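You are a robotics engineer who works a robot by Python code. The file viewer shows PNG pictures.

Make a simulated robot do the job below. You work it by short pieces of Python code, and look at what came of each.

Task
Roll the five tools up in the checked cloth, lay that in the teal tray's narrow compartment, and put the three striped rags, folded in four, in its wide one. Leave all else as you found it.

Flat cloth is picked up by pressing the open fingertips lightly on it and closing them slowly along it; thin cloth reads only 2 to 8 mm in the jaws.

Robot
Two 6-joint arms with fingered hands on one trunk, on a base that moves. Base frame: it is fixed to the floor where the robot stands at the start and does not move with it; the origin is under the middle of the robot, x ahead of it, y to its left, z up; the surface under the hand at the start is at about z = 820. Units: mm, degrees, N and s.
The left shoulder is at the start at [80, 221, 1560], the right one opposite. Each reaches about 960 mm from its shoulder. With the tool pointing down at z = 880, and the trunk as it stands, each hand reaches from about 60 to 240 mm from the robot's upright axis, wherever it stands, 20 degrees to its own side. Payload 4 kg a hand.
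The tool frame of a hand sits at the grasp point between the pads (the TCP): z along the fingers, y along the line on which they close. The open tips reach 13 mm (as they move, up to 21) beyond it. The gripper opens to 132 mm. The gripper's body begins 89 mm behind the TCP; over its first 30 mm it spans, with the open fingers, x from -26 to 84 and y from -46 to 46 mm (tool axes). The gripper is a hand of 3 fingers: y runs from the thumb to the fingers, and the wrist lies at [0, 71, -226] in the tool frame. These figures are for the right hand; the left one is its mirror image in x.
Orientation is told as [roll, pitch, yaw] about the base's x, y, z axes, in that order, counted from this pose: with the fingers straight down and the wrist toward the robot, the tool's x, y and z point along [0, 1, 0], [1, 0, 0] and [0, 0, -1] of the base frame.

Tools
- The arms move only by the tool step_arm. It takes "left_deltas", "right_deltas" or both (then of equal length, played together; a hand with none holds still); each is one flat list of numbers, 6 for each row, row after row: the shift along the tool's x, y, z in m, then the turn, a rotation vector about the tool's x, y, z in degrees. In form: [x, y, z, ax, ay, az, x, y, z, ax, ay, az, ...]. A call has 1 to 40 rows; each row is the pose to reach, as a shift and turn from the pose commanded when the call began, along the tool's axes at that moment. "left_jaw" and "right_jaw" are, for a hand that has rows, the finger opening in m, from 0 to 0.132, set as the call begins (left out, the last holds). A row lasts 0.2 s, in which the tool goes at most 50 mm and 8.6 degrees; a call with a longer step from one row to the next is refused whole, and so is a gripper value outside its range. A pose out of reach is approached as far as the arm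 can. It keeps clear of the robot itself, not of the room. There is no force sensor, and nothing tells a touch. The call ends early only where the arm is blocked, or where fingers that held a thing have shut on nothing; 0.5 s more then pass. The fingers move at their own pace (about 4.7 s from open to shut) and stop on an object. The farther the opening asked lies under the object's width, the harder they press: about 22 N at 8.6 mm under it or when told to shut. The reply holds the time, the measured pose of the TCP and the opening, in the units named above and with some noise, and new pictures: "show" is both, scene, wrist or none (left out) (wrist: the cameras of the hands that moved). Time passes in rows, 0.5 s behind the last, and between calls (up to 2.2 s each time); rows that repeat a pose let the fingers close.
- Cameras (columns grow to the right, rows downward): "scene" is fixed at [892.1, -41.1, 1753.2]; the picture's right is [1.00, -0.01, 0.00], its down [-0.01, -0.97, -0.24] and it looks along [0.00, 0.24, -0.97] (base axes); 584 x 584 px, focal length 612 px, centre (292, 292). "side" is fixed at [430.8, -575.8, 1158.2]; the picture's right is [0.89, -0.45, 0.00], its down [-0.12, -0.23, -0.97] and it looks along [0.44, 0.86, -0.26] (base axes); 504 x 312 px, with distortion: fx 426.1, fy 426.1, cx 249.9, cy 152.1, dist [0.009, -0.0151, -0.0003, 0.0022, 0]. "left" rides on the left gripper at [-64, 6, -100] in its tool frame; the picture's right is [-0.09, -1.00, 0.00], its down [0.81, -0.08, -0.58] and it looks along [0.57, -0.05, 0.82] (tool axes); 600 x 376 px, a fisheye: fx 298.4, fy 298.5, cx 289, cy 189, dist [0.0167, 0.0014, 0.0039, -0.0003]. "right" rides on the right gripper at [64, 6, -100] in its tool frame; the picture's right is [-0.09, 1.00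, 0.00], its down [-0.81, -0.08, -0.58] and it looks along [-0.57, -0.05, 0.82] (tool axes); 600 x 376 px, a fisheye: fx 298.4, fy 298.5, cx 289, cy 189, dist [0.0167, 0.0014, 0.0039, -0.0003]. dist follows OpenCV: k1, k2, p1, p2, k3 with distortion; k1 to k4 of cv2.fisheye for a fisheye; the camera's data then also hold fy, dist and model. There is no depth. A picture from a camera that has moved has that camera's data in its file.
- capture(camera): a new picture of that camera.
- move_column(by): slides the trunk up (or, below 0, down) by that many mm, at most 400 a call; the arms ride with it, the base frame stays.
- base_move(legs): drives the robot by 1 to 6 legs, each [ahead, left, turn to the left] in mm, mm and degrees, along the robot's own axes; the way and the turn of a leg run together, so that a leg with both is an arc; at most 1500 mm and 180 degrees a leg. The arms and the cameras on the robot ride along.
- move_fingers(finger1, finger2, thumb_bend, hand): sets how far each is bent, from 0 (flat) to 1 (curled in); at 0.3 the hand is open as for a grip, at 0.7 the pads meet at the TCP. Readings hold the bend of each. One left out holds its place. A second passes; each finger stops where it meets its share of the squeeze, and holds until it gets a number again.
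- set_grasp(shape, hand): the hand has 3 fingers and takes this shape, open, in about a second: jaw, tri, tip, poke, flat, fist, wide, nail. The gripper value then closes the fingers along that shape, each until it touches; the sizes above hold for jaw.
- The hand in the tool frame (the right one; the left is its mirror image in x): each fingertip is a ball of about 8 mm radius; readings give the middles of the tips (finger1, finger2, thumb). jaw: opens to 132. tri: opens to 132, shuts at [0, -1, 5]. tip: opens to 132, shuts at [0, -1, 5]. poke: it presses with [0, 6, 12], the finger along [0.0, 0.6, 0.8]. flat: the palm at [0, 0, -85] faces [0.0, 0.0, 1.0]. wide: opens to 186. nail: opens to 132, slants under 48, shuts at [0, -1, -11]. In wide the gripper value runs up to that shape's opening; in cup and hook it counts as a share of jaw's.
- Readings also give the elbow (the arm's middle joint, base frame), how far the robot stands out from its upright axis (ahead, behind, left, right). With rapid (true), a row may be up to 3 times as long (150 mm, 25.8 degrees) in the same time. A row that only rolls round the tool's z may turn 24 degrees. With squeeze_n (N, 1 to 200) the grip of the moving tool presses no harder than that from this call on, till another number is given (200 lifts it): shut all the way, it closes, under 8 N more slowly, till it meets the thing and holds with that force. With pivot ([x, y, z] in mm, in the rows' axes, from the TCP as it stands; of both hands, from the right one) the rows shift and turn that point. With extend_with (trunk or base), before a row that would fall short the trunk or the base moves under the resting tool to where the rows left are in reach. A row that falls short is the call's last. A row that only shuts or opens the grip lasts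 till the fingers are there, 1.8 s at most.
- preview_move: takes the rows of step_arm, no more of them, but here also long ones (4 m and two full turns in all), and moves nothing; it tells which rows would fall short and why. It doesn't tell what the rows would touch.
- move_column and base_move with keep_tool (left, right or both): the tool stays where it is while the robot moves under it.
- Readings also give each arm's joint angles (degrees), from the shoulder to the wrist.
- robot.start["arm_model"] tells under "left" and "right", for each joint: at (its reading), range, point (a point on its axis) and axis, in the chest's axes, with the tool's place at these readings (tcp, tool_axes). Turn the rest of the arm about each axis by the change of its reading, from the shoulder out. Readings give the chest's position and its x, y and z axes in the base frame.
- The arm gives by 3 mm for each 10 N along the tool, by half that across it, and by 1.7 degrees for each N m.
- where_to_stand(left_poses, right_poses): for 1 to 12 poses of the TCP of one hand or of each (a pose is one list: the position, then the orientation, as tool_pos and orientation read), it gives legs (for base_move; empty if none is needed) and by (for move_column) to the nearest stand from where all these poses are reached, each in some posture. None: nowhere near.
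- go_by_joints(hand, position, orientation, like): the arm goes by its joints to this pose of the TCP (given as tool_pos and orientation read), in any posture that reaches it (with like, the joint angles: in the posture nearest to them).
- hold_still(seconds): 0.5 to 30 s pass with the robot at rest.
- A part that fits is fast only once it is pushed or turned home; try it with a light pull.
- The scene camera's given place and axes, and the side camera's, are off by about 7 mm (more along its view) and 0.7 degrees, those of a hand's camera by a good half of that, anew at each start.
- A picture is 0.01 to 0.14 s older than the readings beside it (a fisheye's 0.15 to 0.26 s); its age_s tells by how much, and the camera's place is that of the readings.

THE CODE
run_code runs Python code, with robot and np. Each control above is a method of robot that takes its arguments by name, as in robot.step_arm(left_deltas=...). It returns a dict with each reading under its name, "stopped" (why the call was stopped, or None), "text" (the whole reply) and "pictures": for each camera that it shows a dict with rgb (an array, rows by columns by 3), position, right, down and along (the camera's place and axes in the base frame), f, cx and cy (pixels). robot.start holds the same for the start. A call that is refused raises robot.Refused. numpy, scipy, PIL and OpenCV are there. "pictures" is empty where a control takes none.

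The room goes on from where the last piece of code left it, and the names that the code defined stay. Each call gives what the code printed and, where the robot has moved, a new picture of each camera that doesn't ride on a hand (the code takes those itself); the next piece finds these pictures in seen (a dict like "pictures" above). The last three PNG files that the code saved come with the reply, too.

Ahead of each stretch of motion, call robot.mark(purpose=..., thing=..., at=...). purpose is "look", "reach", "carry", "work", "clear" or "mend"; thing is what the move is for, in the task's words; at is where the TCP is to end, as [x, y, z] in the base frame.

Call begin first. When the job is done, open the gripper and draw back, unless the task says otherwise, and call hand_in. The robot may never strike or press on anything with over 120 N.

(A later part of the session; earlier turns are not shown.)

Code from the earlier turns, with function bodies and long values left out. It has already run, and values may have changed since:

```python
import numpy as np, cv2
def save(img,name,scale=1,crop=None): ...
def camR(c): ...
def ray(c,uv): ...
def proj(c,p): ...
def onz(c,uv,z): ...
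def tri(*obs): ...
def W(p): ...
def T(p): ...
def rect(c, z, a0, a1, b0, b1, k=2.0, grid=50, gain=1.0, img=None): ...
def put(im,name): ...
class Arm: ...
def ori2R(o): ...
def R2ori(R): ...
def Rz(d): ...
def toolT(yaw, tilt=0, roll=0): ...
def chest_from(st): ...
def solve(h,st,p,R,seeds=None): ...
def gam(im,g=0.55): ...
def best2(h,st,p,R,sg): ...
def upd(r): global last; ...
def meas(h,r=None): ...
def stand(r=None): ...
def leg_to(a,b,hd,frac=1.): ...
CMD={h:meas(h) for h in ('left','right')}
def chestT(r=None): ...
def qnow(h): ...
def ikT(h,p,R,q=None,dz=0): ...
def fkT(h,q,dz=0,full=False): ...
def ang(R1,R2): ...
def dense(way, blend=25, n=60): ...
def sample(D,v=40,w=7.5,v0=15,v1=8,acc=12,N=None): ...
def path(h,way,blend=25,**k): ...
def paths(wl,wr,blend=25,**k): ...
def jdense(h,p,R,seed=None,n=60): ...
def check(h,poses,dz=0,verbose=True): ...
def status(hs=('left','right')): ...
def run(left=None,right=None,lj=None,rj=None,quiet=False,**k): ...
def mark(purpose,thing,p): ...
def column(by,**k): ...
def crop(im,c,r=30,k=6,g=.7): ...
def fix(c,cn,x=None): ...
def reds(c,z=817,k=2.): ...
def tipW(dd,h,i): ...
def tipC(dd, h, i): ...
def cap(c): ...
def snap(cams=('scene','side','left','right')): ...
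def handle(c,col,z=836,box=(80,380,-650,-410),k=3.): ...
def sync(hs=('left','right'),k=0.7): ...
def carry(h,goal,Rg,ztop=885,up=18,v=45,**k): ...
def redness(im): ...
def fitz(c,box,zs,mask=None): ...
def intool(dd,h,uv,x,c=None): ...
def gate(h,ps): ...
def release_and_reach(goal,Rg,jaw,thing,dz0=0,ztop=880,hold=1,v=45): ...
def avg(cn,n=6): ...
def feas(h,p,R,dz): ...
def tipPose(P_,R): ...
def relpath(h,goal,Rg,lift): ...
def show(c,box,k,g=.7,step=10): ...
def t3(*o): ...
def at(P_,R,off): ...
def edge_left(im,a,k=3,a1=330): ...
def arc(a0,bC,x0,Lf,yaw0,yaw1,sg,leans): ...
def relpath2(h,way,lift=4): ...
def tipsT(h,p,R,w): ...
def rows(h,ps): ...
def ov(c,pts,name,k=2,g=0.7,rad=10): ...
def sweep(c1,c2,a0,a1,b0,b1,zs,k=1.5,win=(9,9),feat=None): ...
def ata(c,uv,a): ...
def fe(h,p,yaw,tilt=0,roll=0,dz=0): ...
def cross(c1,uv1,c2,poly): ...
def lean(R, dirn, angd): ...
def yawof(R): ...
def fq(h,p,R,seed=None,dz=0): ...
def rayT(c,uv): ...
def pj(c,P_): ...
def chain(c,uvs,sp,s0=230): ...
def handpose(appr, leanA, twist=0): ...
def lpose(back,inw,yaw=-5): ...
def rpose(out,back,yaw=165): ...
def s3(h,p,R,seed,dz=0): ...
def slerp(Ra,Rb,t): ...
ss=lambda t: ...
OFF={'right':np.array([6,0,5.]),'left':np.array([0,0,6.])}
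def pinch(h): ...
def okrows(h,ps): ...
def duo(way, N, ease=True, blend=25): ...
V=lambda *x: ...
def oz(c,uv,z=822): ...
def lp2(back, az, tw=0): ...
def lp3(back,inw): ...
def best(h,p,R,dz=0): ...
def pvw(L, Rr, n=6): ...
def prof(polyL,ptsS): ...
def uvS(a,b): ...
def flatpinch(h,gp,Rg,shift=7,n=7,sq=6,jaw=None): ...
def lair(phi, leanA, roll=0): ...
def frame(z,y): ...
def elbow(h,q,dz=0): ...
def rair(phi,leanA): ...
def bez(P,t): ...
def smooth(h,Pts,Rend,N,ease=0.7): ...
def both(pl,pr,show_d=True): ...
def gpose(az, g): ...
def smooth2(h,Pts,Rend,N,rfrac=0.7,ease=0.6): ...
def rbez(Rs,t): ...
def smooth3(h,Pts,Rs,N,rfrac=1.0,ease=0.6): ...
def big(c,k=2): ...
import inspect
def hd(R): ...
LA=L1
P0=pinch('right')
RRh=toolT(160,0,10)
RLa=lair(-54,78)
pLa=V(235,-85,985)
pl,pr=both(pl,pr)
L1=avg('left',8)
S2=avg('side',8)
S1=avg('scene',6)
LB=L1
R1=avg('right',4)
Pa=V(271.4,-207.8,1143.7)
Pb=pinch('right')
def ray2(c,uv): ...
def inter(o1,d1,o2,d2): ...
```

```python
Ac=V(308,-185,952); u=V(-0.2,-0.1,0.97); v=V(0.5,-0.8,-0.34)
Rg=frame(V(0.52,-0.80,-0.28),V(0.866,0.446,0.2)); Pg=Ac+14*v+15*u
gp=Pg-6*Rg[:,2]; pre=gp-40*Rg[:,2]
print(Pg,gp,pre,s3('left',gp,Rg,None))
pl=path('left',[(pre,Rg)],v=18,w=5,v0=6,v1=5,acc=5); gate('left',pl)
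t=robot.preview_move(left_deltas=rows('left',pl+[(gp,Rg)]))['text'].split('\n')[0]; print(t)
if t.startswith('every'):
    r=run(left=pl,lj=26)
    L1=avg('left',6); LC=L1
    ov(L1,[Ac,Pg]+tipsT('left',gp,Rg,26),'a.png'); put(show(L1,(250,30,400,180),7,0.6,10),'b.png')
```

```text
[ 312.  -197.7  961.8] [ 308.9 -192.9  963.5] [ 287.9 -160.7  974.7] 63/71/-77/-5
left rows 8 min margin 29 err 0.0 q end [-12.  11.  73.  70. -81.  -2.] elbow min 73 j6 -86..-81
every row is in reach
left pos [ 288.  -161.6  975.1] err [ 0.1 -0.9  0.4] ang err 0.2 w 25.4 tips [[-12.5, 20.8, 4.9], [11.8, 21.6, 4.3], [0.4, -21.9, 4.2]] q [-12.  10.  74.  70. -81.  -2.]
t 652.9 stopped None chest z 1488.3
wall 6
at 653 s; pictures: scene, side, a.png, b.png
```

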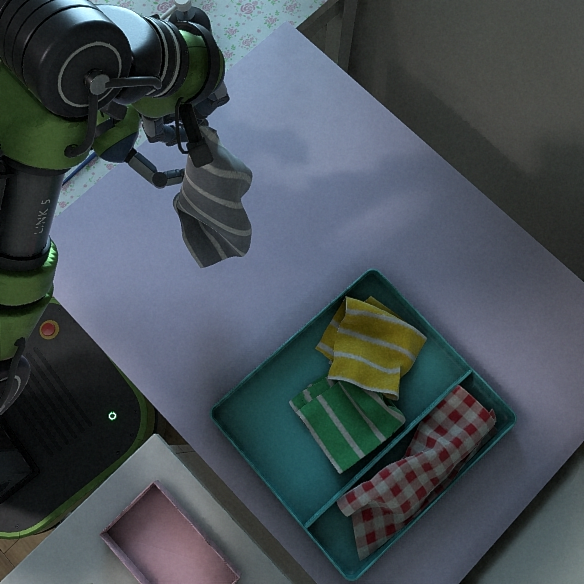

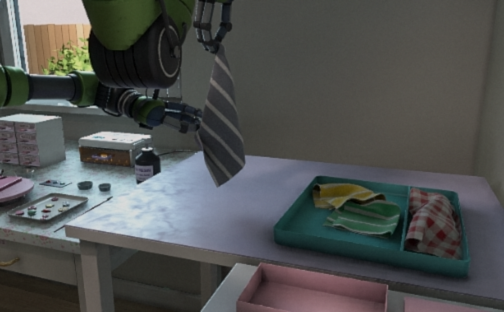

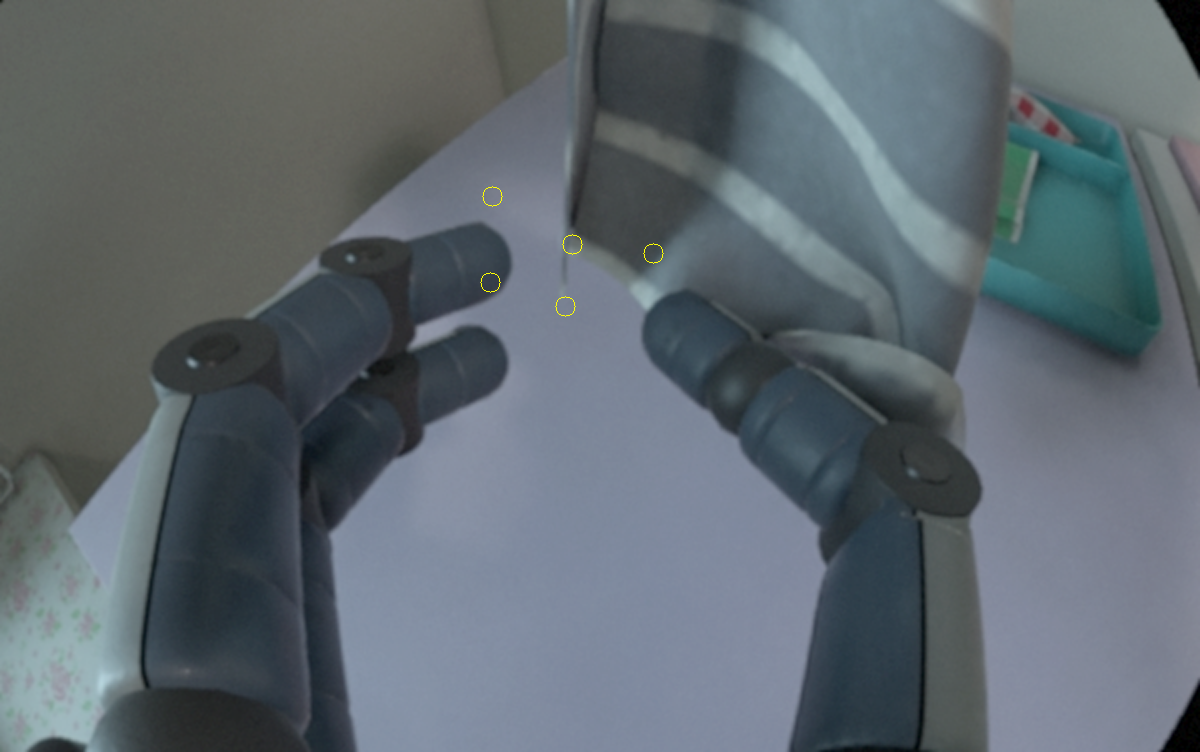

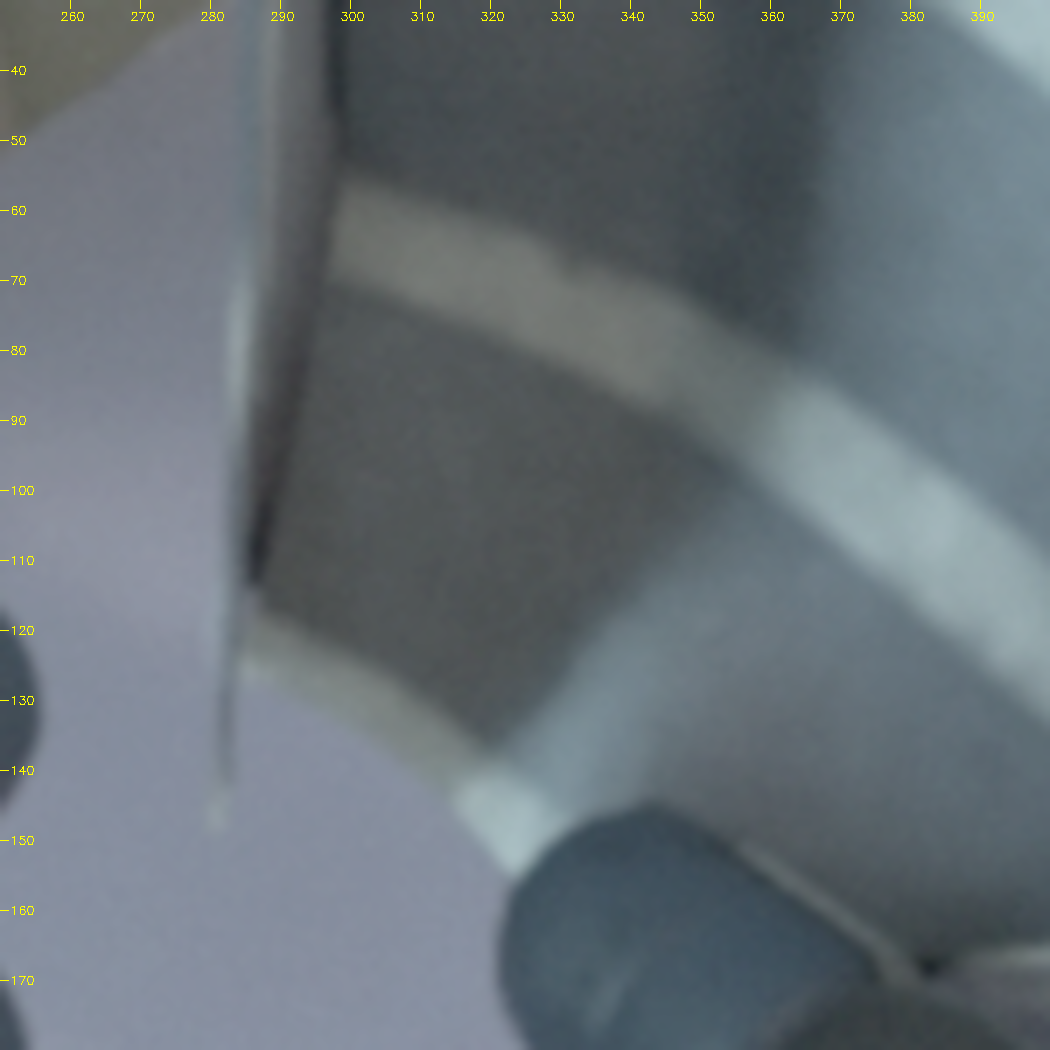

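```python
p_,R_=CMD['left']
for nm,a_,b_ in (('A',(281,149),(285.5,90)),('D',(284.5,126),(289,82)),('stripe6 end',(297,63),(305.5,41)),('edge stripe kink',(315,144),(308,95)),('shade6',(360,92),(347,66))):
    X,e=t3((LC,a_),(LB,b_)); print(nm,X,e,'tool(gp)',(Rg.T@(X-gp)).round(1))
```

```text
A [ 313.4 -191.7  947. ] [0.7, 0.7] tool(gp) [16.   0.9  6.1]
D [ 326.3 -214.7  941.4] [0.4, 0.4] tool(gp) [13.7 -0.3 32.9]
stripe6 end [ 323.  -231.   977.6] [0.8, 0.8] tool(gp) [-26.1  -3.3  34. ]
edge stripe kink [ 301.9 -208.8  940.1] [0.7, 0.7] tool(gp) [ 16.  -18.5  15.7]
shade6 [ 282.4 -230.4  968. ] [1.4, 1.4] tool(gp) [-18.3 -39.6  15.1]
at 653 s; pictures: none, as the robot has not moved
```

```python
gp2=gp+13*Rg[:,2]+4*Rg[:,1]
pl=path('left',[(gp2-22*Rg[:,2],Rg),(gp2,Rg)],blend=10,v=13,v0=7,v1=4,acc=5); gate('left',pl)
r=run(left=pl,lj=22)
L1=avg('left',3); ov(L1,[V(313.4,-191.7,947)],'a.png')
```

```text
left rows 6 min margin 35 err 0.0 q end [-15.  19.  59.  72. -76.  -7.] elbow min 59 j6 -80..-76
left pos [ 318.8 -202.4  960.7] err [-0.3 -1.   0. ] ang err 0.2 w 21.8 tips [[-12.3, 18.8, 5.5], [12.4, 19.4, 5.8], [0.1, -19.8, 4.3]] q [-15.  18.  60.  72. -75.  -6.]
t 654.6 stopped None chest z 1488.3
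wall 6
at 656 s; pictures: scene, side, a.png
```

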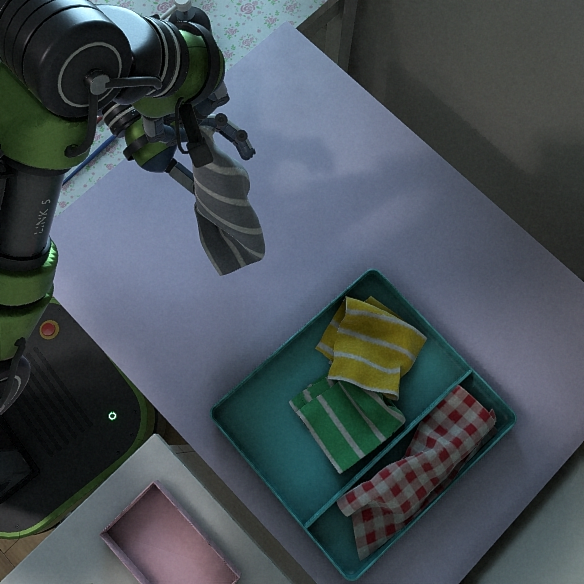

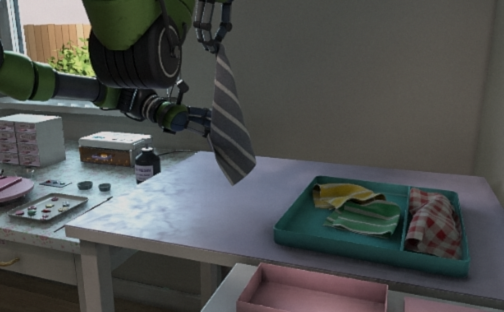

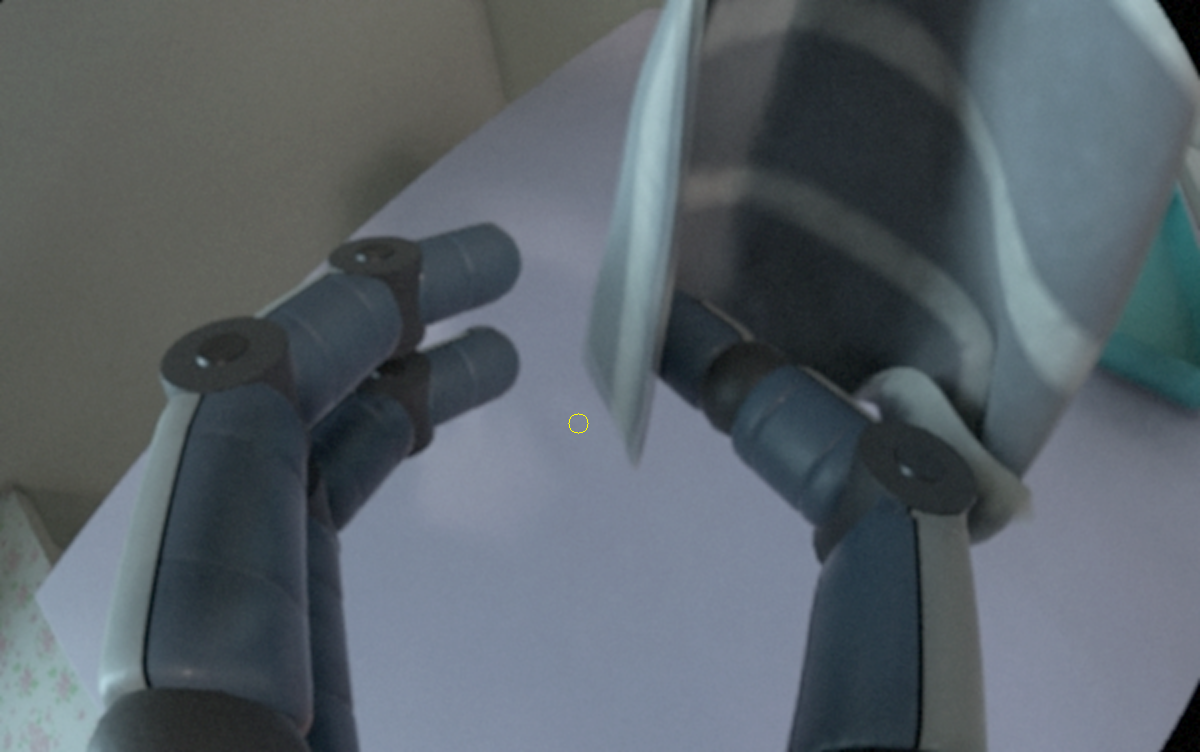

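```python
import linecache,inspect
ks=sorted([k for k in linecache.cache if k.startswith('code')],key=lambda s:int(''.join(ch for ch in s if ch.isdigit()) or 0))
print(ks[-5:])
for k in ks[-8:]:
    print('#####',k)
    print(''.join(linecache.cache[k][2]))
status()
```

```text
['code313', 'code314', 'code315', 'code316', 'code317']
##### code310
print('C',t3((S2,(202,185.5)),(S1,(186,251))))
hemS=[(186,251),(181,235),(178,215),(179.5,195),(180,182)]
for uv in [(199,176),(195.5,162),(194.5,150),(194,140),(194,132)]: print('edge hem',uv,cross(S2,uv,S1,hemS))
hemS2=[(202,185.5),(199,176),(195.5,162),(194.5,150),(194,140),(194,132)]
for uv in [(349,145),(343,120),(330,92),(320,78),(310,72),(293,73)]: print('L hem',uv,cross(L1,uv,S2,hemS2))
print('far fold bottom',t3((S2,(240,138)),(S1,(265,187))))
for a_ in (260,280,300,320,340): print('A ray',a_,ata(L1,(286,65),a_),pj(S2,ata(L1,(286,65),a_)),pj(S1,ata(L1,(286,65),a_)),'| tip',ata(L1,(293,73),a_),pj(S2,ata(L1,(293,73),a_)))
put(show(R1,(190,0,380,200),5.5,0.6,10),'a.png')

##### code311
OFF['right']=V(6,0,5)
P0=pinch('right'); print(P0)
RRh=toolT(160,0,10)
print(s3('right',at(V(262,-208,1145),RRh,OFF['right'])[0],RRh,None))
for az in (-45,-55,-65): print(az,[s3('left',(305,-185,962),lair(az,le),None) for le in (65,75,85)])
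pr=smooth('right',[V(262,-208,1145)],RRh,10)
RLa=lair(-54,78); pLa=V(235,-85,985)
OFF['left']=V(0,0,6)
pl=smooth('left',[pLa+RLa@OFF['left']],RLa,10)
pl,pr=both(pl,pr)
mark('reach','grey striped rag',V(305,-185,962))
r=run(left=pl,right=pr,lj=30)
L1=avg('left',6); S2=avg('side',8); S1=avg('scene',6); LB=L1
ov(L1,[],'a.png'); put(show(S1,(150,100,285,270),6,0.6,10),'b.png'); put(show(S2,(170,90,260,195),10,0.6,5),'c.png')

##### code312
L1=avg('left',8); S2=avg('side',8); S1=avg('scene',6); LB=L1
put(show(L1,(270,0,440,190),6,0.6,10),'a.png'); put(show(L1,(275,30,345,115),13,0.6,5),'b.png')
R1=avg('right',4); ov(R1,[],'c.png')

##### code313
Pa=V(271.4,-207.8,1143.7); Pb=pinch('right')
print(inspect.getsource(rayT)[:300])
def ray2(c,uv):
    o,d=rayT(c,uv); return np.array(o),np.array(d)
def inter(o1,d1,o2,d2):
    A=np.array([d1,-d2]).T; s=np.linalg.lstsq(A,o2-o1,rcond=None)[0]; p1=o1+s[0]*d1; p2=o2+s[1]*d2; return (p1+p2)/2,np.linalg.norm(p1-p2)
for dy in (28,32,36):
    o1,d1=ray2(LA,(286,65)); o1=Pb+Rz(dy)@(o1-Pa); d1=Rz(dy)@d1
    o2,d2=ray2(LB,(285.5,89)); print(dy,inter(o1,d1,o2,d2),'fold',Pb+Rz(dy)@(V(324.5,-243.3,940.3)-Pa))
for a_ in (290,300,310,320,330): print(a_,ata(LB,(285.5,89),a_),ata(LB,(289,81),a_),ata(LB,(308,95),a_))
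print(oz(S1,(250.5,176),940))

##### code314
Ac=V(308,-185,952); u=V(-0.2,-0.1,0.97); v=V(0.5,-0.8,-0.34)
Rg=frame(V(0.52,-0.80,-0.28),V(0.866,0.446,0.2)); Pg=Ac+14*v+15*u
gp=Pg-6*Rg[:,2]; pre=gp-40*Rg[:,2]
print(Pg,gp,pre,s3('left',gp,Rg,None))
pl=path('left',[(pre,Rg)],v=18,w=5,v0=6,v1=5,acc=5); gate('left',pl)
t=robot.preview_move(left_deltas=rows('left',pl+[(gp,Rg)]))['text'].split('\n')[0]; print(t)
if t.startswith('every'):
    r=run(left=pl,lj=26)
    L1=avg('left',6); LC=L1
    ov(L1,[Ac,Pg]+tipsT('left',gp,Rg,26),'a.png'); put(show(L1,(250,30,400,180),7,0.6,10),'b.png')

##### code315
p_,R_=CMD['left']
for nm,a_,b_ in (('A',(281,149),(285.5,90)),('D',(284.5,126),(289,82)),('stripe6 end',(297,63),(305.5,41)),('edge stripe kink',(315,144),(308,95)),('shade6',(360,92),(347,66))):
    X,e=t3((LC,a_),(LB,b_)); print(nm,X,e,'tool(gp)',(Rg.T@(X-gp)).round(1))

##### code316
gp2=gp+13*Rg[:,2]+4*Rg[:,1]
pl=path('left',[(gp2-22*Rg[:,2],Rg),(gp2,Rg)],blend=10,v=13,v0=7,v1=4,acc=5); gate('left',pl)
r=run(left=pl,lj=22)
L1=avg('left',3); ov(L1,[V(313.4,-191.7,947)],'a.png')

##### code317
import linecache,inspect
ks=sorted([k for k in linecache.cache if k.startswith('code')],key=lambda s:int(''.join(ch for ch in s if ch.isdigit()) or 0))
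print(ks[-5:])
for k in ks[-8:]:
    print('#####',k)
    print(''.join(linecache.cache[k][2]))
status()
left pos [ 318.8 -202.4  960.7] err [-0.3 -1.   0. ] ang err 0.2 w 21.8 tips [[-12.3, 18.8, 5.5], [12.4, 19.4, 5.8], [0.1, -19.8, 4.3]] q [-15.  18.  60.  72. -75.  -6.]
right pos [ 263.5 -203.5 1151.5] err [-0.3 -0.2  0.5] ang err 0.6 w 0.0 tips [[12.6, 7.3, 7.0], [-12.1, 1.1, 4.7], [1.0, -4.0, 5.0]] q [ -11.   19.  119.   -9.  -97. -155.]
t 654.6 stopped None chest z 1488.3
at 656 s; pictures: none, as the robot has not moved
```

```python
L1=avg('left',4); S2=avg('side',6); S1=avg('scene',4)
ov(L1,[],'a.png'); ov(S2,[],'b.png'); ov(S1,[],'c.png')
```

```text
at 656 s; pictures: a.png, b.png, c.png
```

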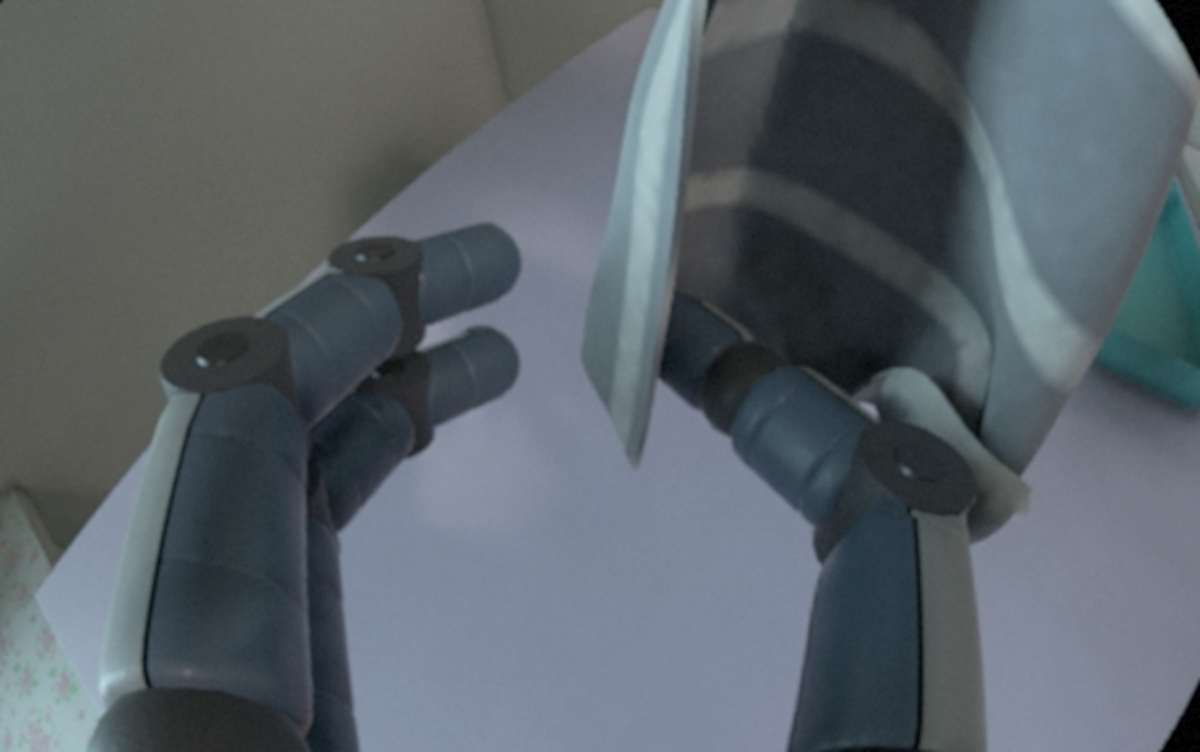

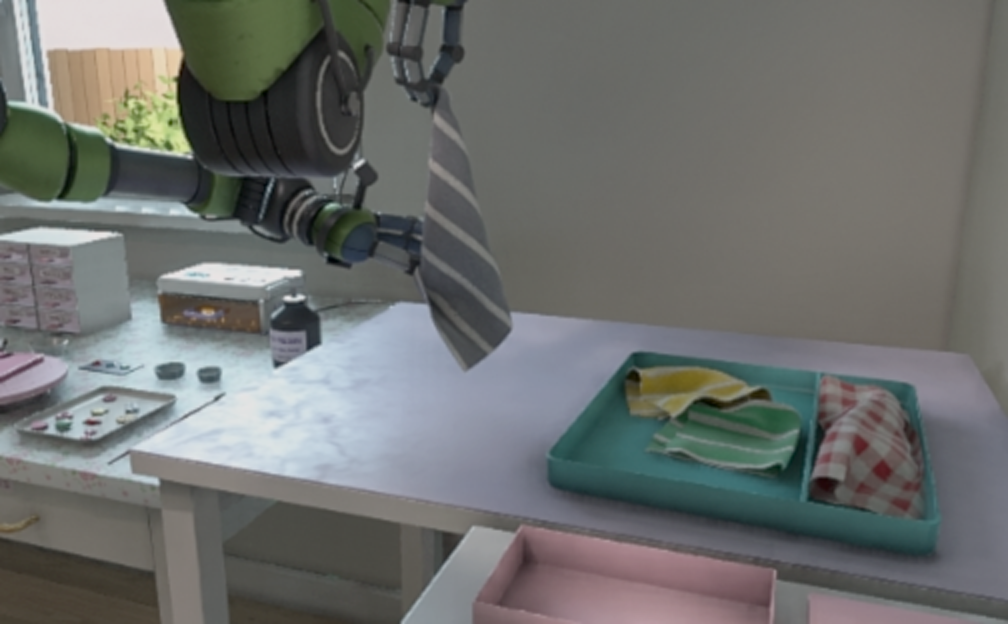

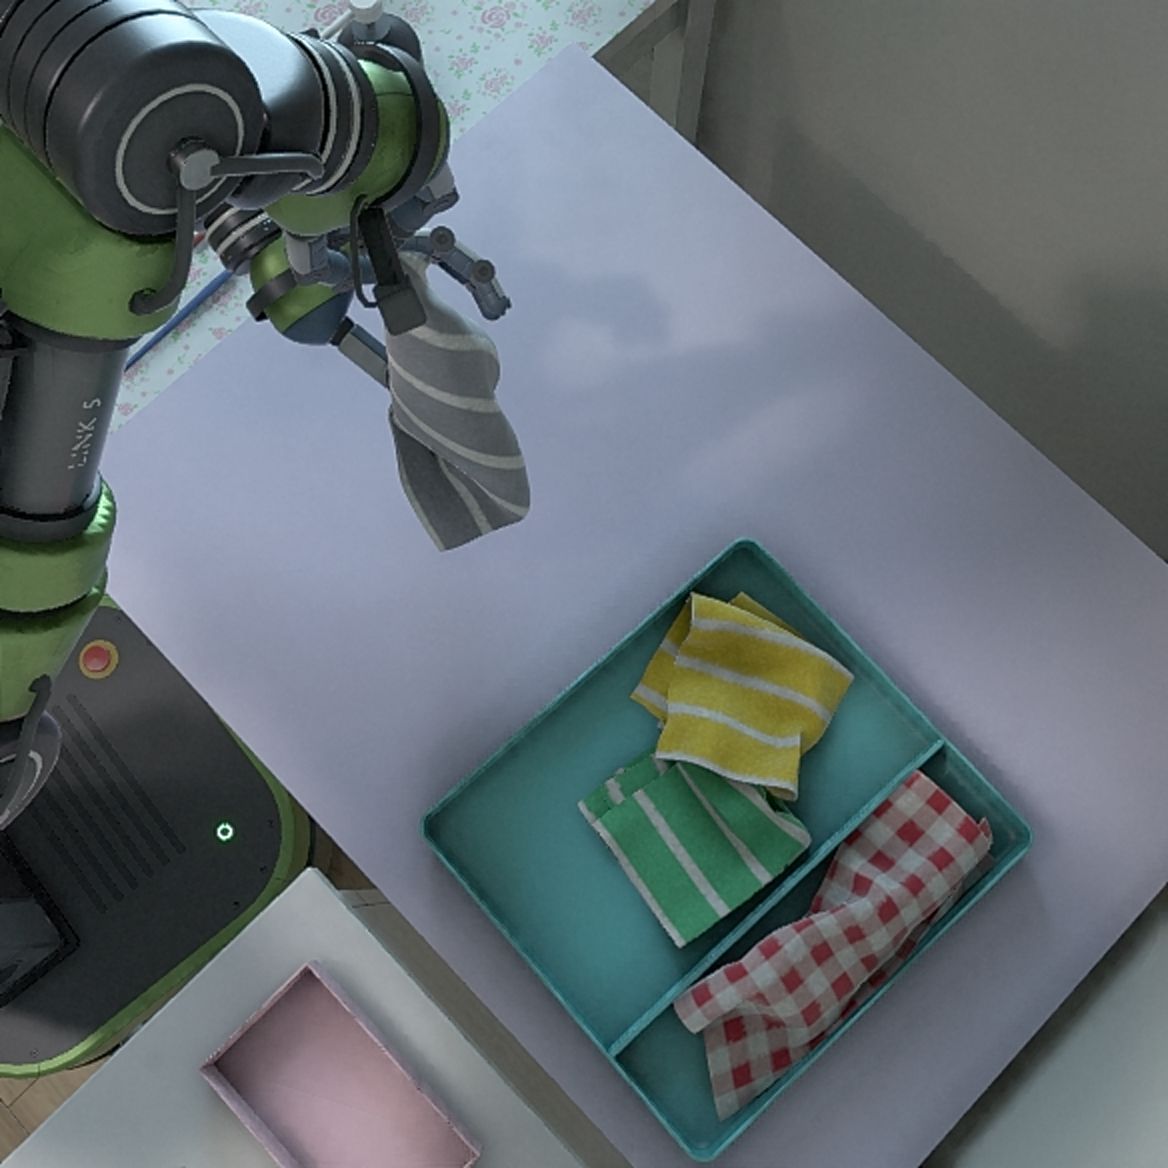

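```python
mark('reach','grey striped rag',gp2)
r=run(left=[(gp2,Rg)]*5,lj=0,squeeze_n=9)
L1=avg('left',4); S2=avg('side',6)
ov(L1,[],'a.png'); put(show(S2,(150,30,290,200),6,0.6,10),'b.png')
```

```text
left pos [ 318.8 -202.4  960.8] err [-0.3 -1.   0.1] ang err 0.2 w 0.0 tips [[-11.6, 5.8, 6.7], [11.1, 2.8, 6.3], [-0.5, -7.5, 4.9]] q [-15.  18.  60.  71. -75.  -6.]
t 657.6 stopped None chest z 1488.3
wall 6
at 658 s; pictures: scene, side, a.png, b.png
```

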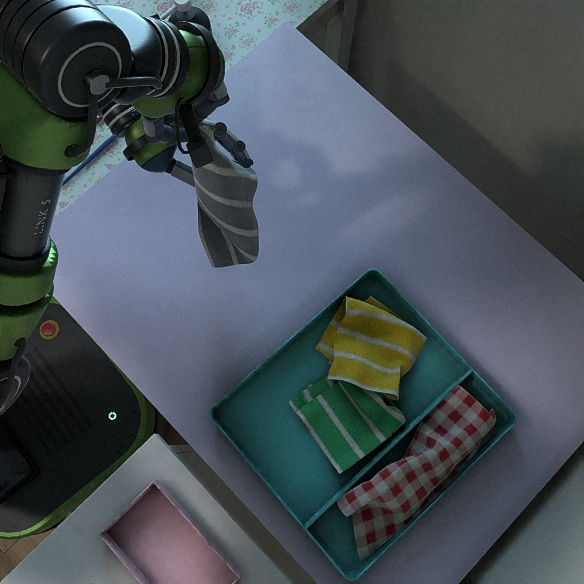

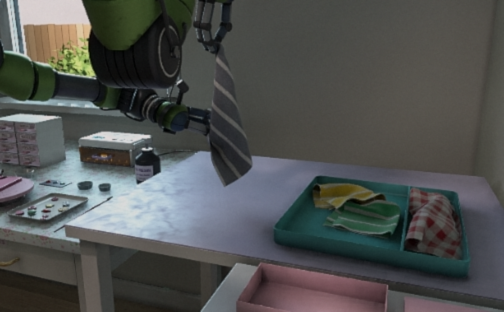

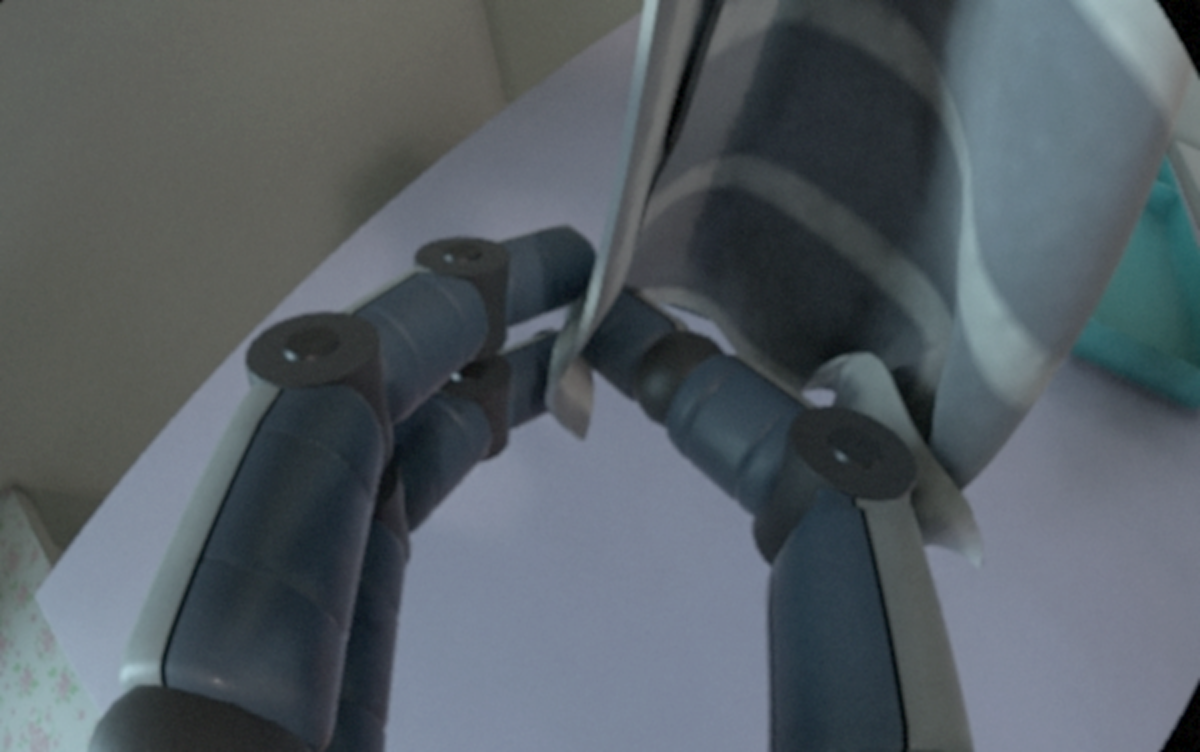

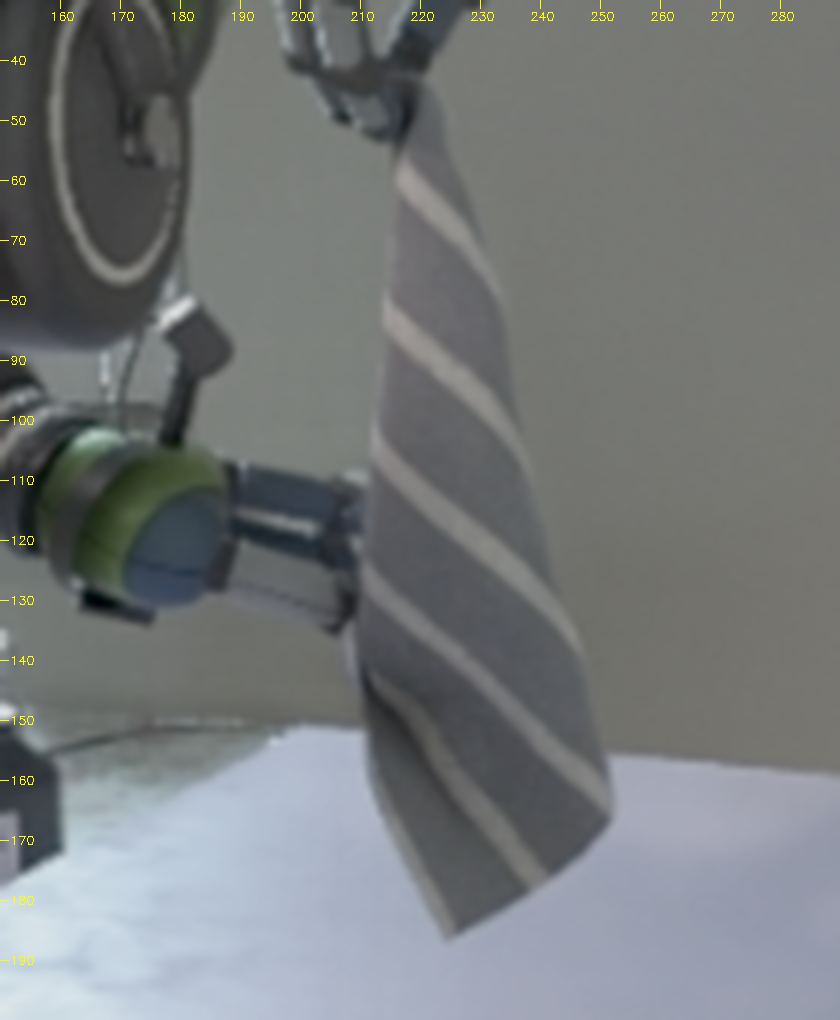

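```python
OFF['left']=V(0,0,6); OFF['right']=V(6,0,5)
print(pinch('left'),pinch('right'))
mark('work','grey striped rag',V(290,-266,1085))
column(87)
for h in ('left','right'): CMD[h]=(CMD[h][0]+V(0,0,87),CMD[h][1])
status()
RLs=lean(toolT(12),155,38); RRs=toolT(165,0,8)
way=[(V(272,-240,1180),toolT(162,0,9),V(312,-125,1052),slerp(CMD['left'][1],RLs,0.45)),(V(295,-264,1082),RRs,V(295,-68,1082),RLs)]
pl,pr=duo(way,14,blend=40)
pl,pr=both(pl,pr)
r=run(left=pl,right=pr,lj=0,rj=0,squeeze_n=10)
L1=avg('left',3); R1=avg('right',3); S2=avg('side',5)
ov(L1,[],'a.png'); ov(R1,[],'b.png'); put(show(S2,(120,30,300,220),5.5,0.6,10),'c.png')
```

```text
[ 322.2 -206.2  959. ] [ 262. -208. 1145.]
left pos [ 318.4 -202.3 1047.4] err [-0.7 -0.9 -0.3] ang err 0.2 w 0.0 tips [[-11.6, 5.8, 6.7], [11.1, 2.8, 6.3], [-0.5, -7.5, 4.9]] q [-15.  19.  60.  72. -75.  -6.]
right pos [ 262.6 -203.8 1237.3] err [-1.1 -0.5 -0.7] ang err 0.4 w 0.0 tips [[12.6, 7.3, 7.0], [-12.1, 1.1, 4.7], [1.0, -4.0, 5.0]] q [ -11.   19.  119.   -9.  -97. -155.]
t 659.7 stopped None chest z 1576.5
(np.float64(16.3), np.float64(5.6)) (np.float64(16.7), np.float64(0.5))
left rows 14 min margin 9 err 0.0 q end [ -17.   13.   97.   24. -106.   33.] elbow min 61 j6 -106..-76
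right rows 14 min margin 8 err 0.0 q end [  -4.   13.   98.   -3.  -71. -164.] elbow min 98 j6 -96..-71
14 (np.float64(16.3), np.float64(5.6)) (np.float64(16.7), np.float64(0.5))
left rows 14 min margin 9 err 0.0 q end [ -17.   13.   97.   24. -106.   33.] elbow min 61 j6 -106..-76
right rows 14 min margin 8 err 0.0 q end [  -4.   13.   98.   -3.  -71. -164.] elbow min 98 j6 -96..-71
[191, 185, 179, 175, 172, 169, 169, 170, 172, 175, 180, 186, 192, 196]
every row is in reach
left pos [ 291.5  -67.8 1087.5] err [-0.1 -1.3  0.8] ang err 0.2 w 0.0 tips [[-12.4, 4.2, 7.5], [11.9, 2.0, 5.4], [-0.5, -7.5, 4.9]] q [ -17.   12.   98.   24. -106.   34.]
right pos [ 296.  -257.9 1087.7] err [-0.4  1.  -0.1] ang err 0.7 w 0.0 tips [[12.6, 7.3, 7.0], [-12.7, 0.2, 6.4], [1.0, -4.0, 5.0]] q [  -3.   12.  100.   -2.  -71. -163.]
t 663.8 stopped None chest z 1576.2
wall 15
at 667 s; pictures: scene, side, a.png, b.png, c.png
```

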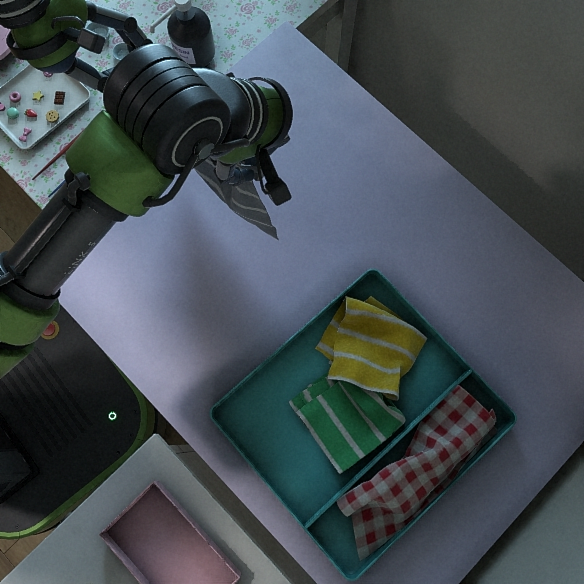

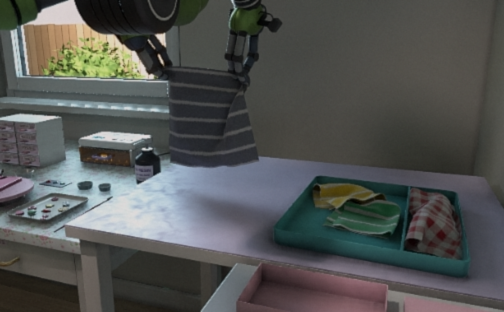

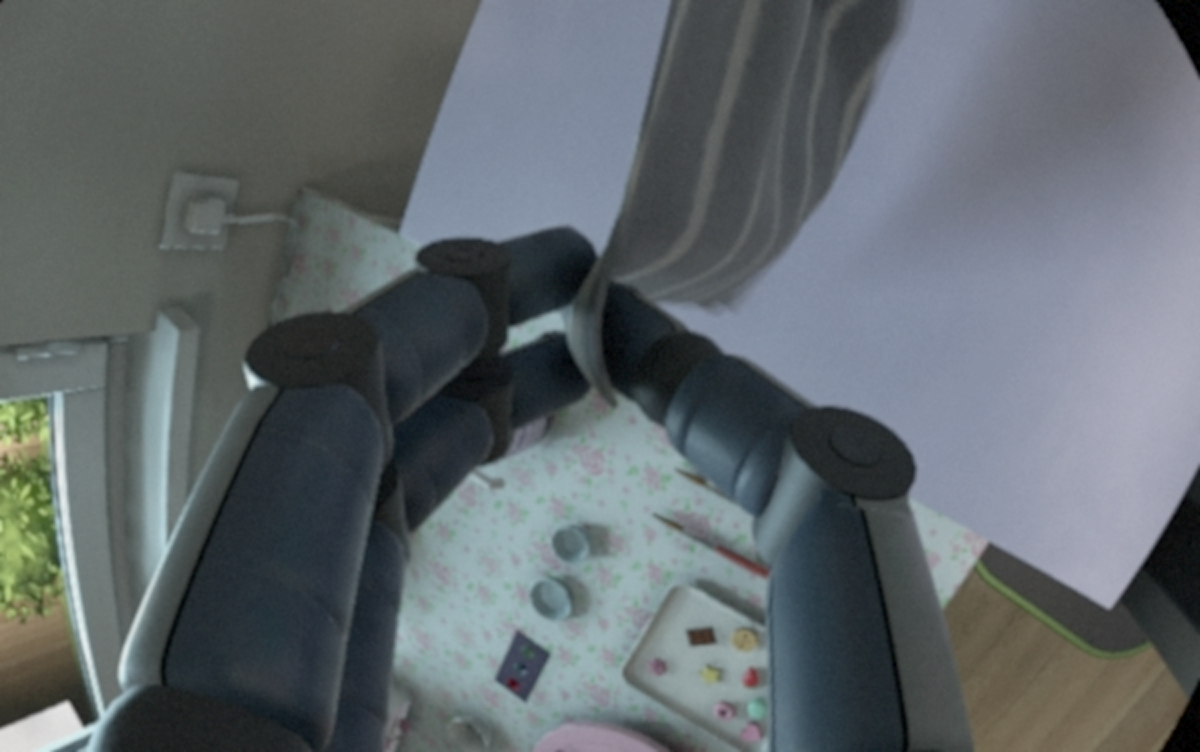

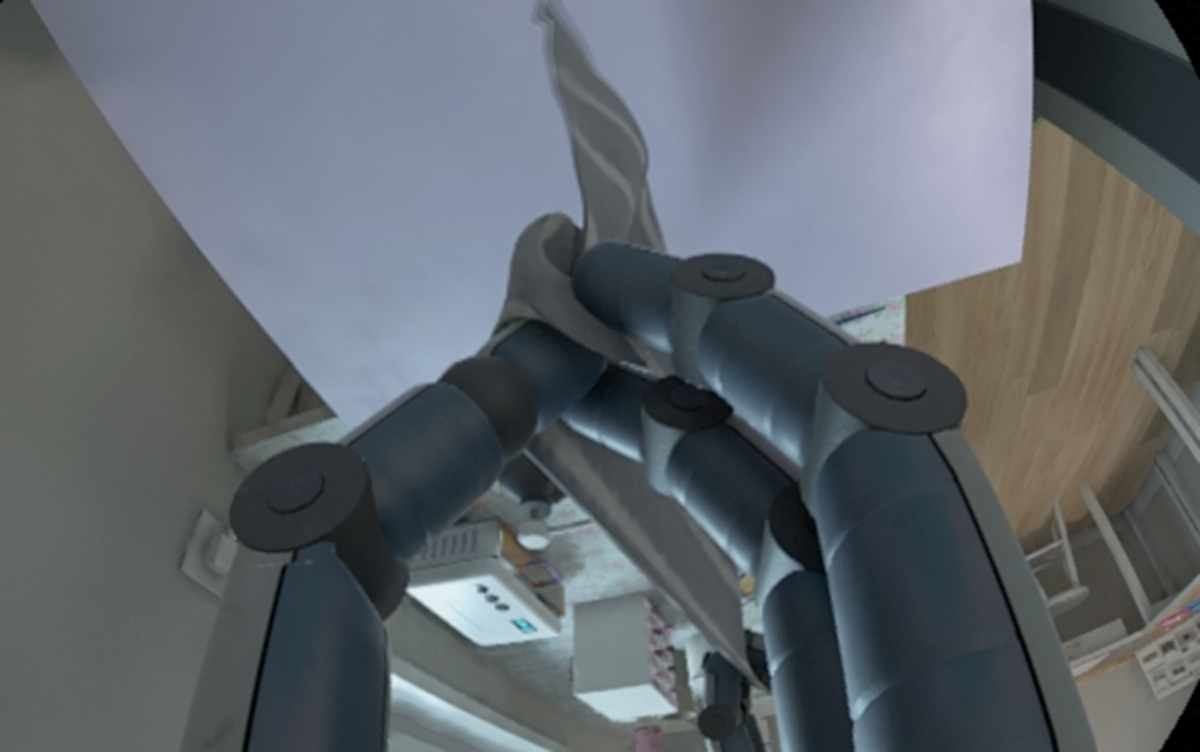

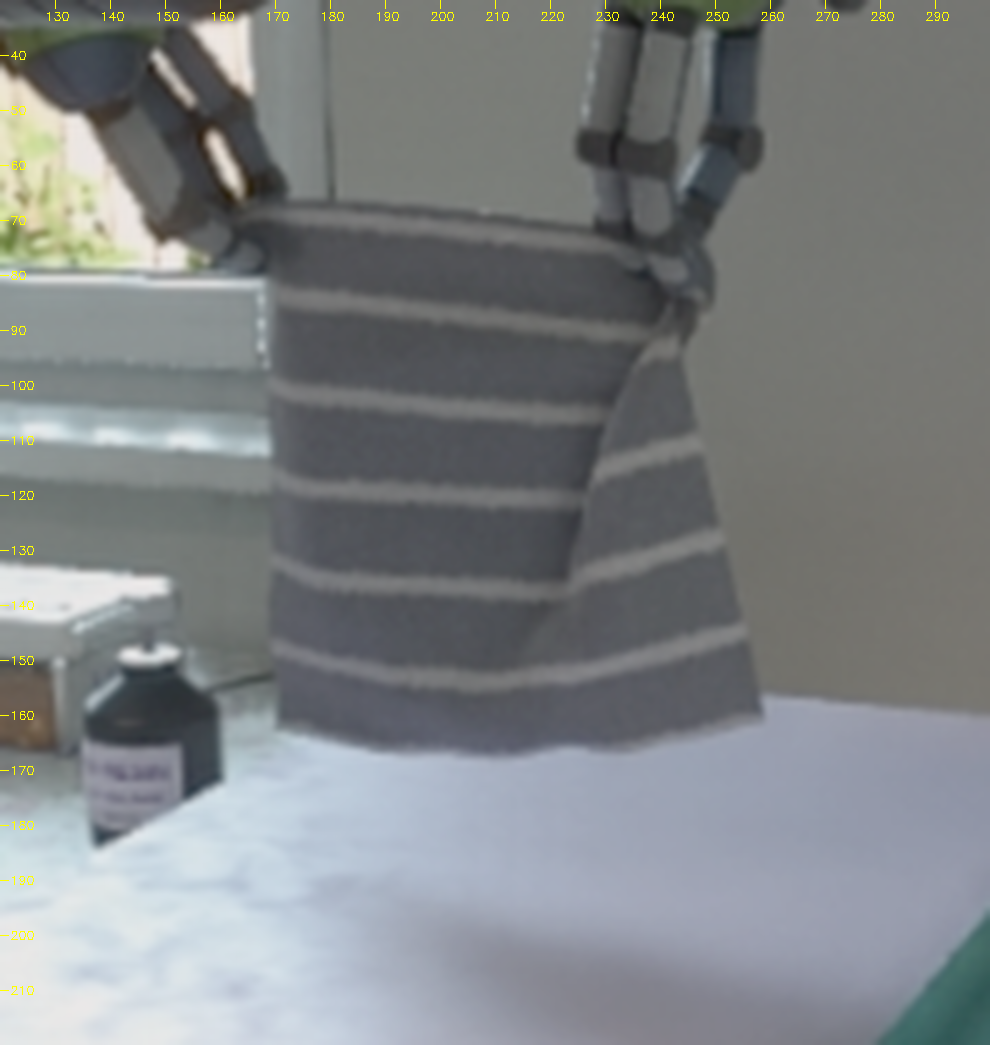

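```python
S1=avg('scene',5); S2=avg('side',6); R1=avg('right',4); L1=avg('left',4)
print('BR',t3((S2,(259,160)),(S1,(278,239))), t3((S2,(259,160)),(R1,(271,3))))
print('BL',t3((S2,(170,162)),(L1,(366,154))))
for uv in ((170,162),(210,167),(259,160),(200,67),(162,69),(248,78)): print(uv,ata(S2,uv,295),ata(S2,uv,280))
put(show(S2,(215,55,275,125),14,0.6,5),'a.png'); put(show(R1,(220,0,400,200),5.5,0.6,10),'b.png'); put(show(S1,(170,140,300,260),8,0.6,10),'c.png')
```

```text
BR (array([ 293.2, -300.9,  899.9]), [0.6, 0.6]) (array([ 298.3, -295.5,  898.4]), [4.1, 4.1])
BL (array([308.4, -62.2, 868.5]), [0.0, 0.0])
(170, 162) [295. -70. 873.] [280. -79. 878.]
(210, 167) [ 295. -178.  871.] [ 280. -185.  875.]
(259, 160) [ 295. -301.  899.] [ 280. -306.  904.]
(200, 67) [ 295. -159. 1105.] [ 280. -166. 1105.]
(162, 69) [ 295.  -60. 1098.] [ 280.  -69. 1099.]
(248, 78) [ 295. -274. 1083.] [ 280. -280. 1084.]
at 667 s; pictures: a.png, b.png, c.png
```

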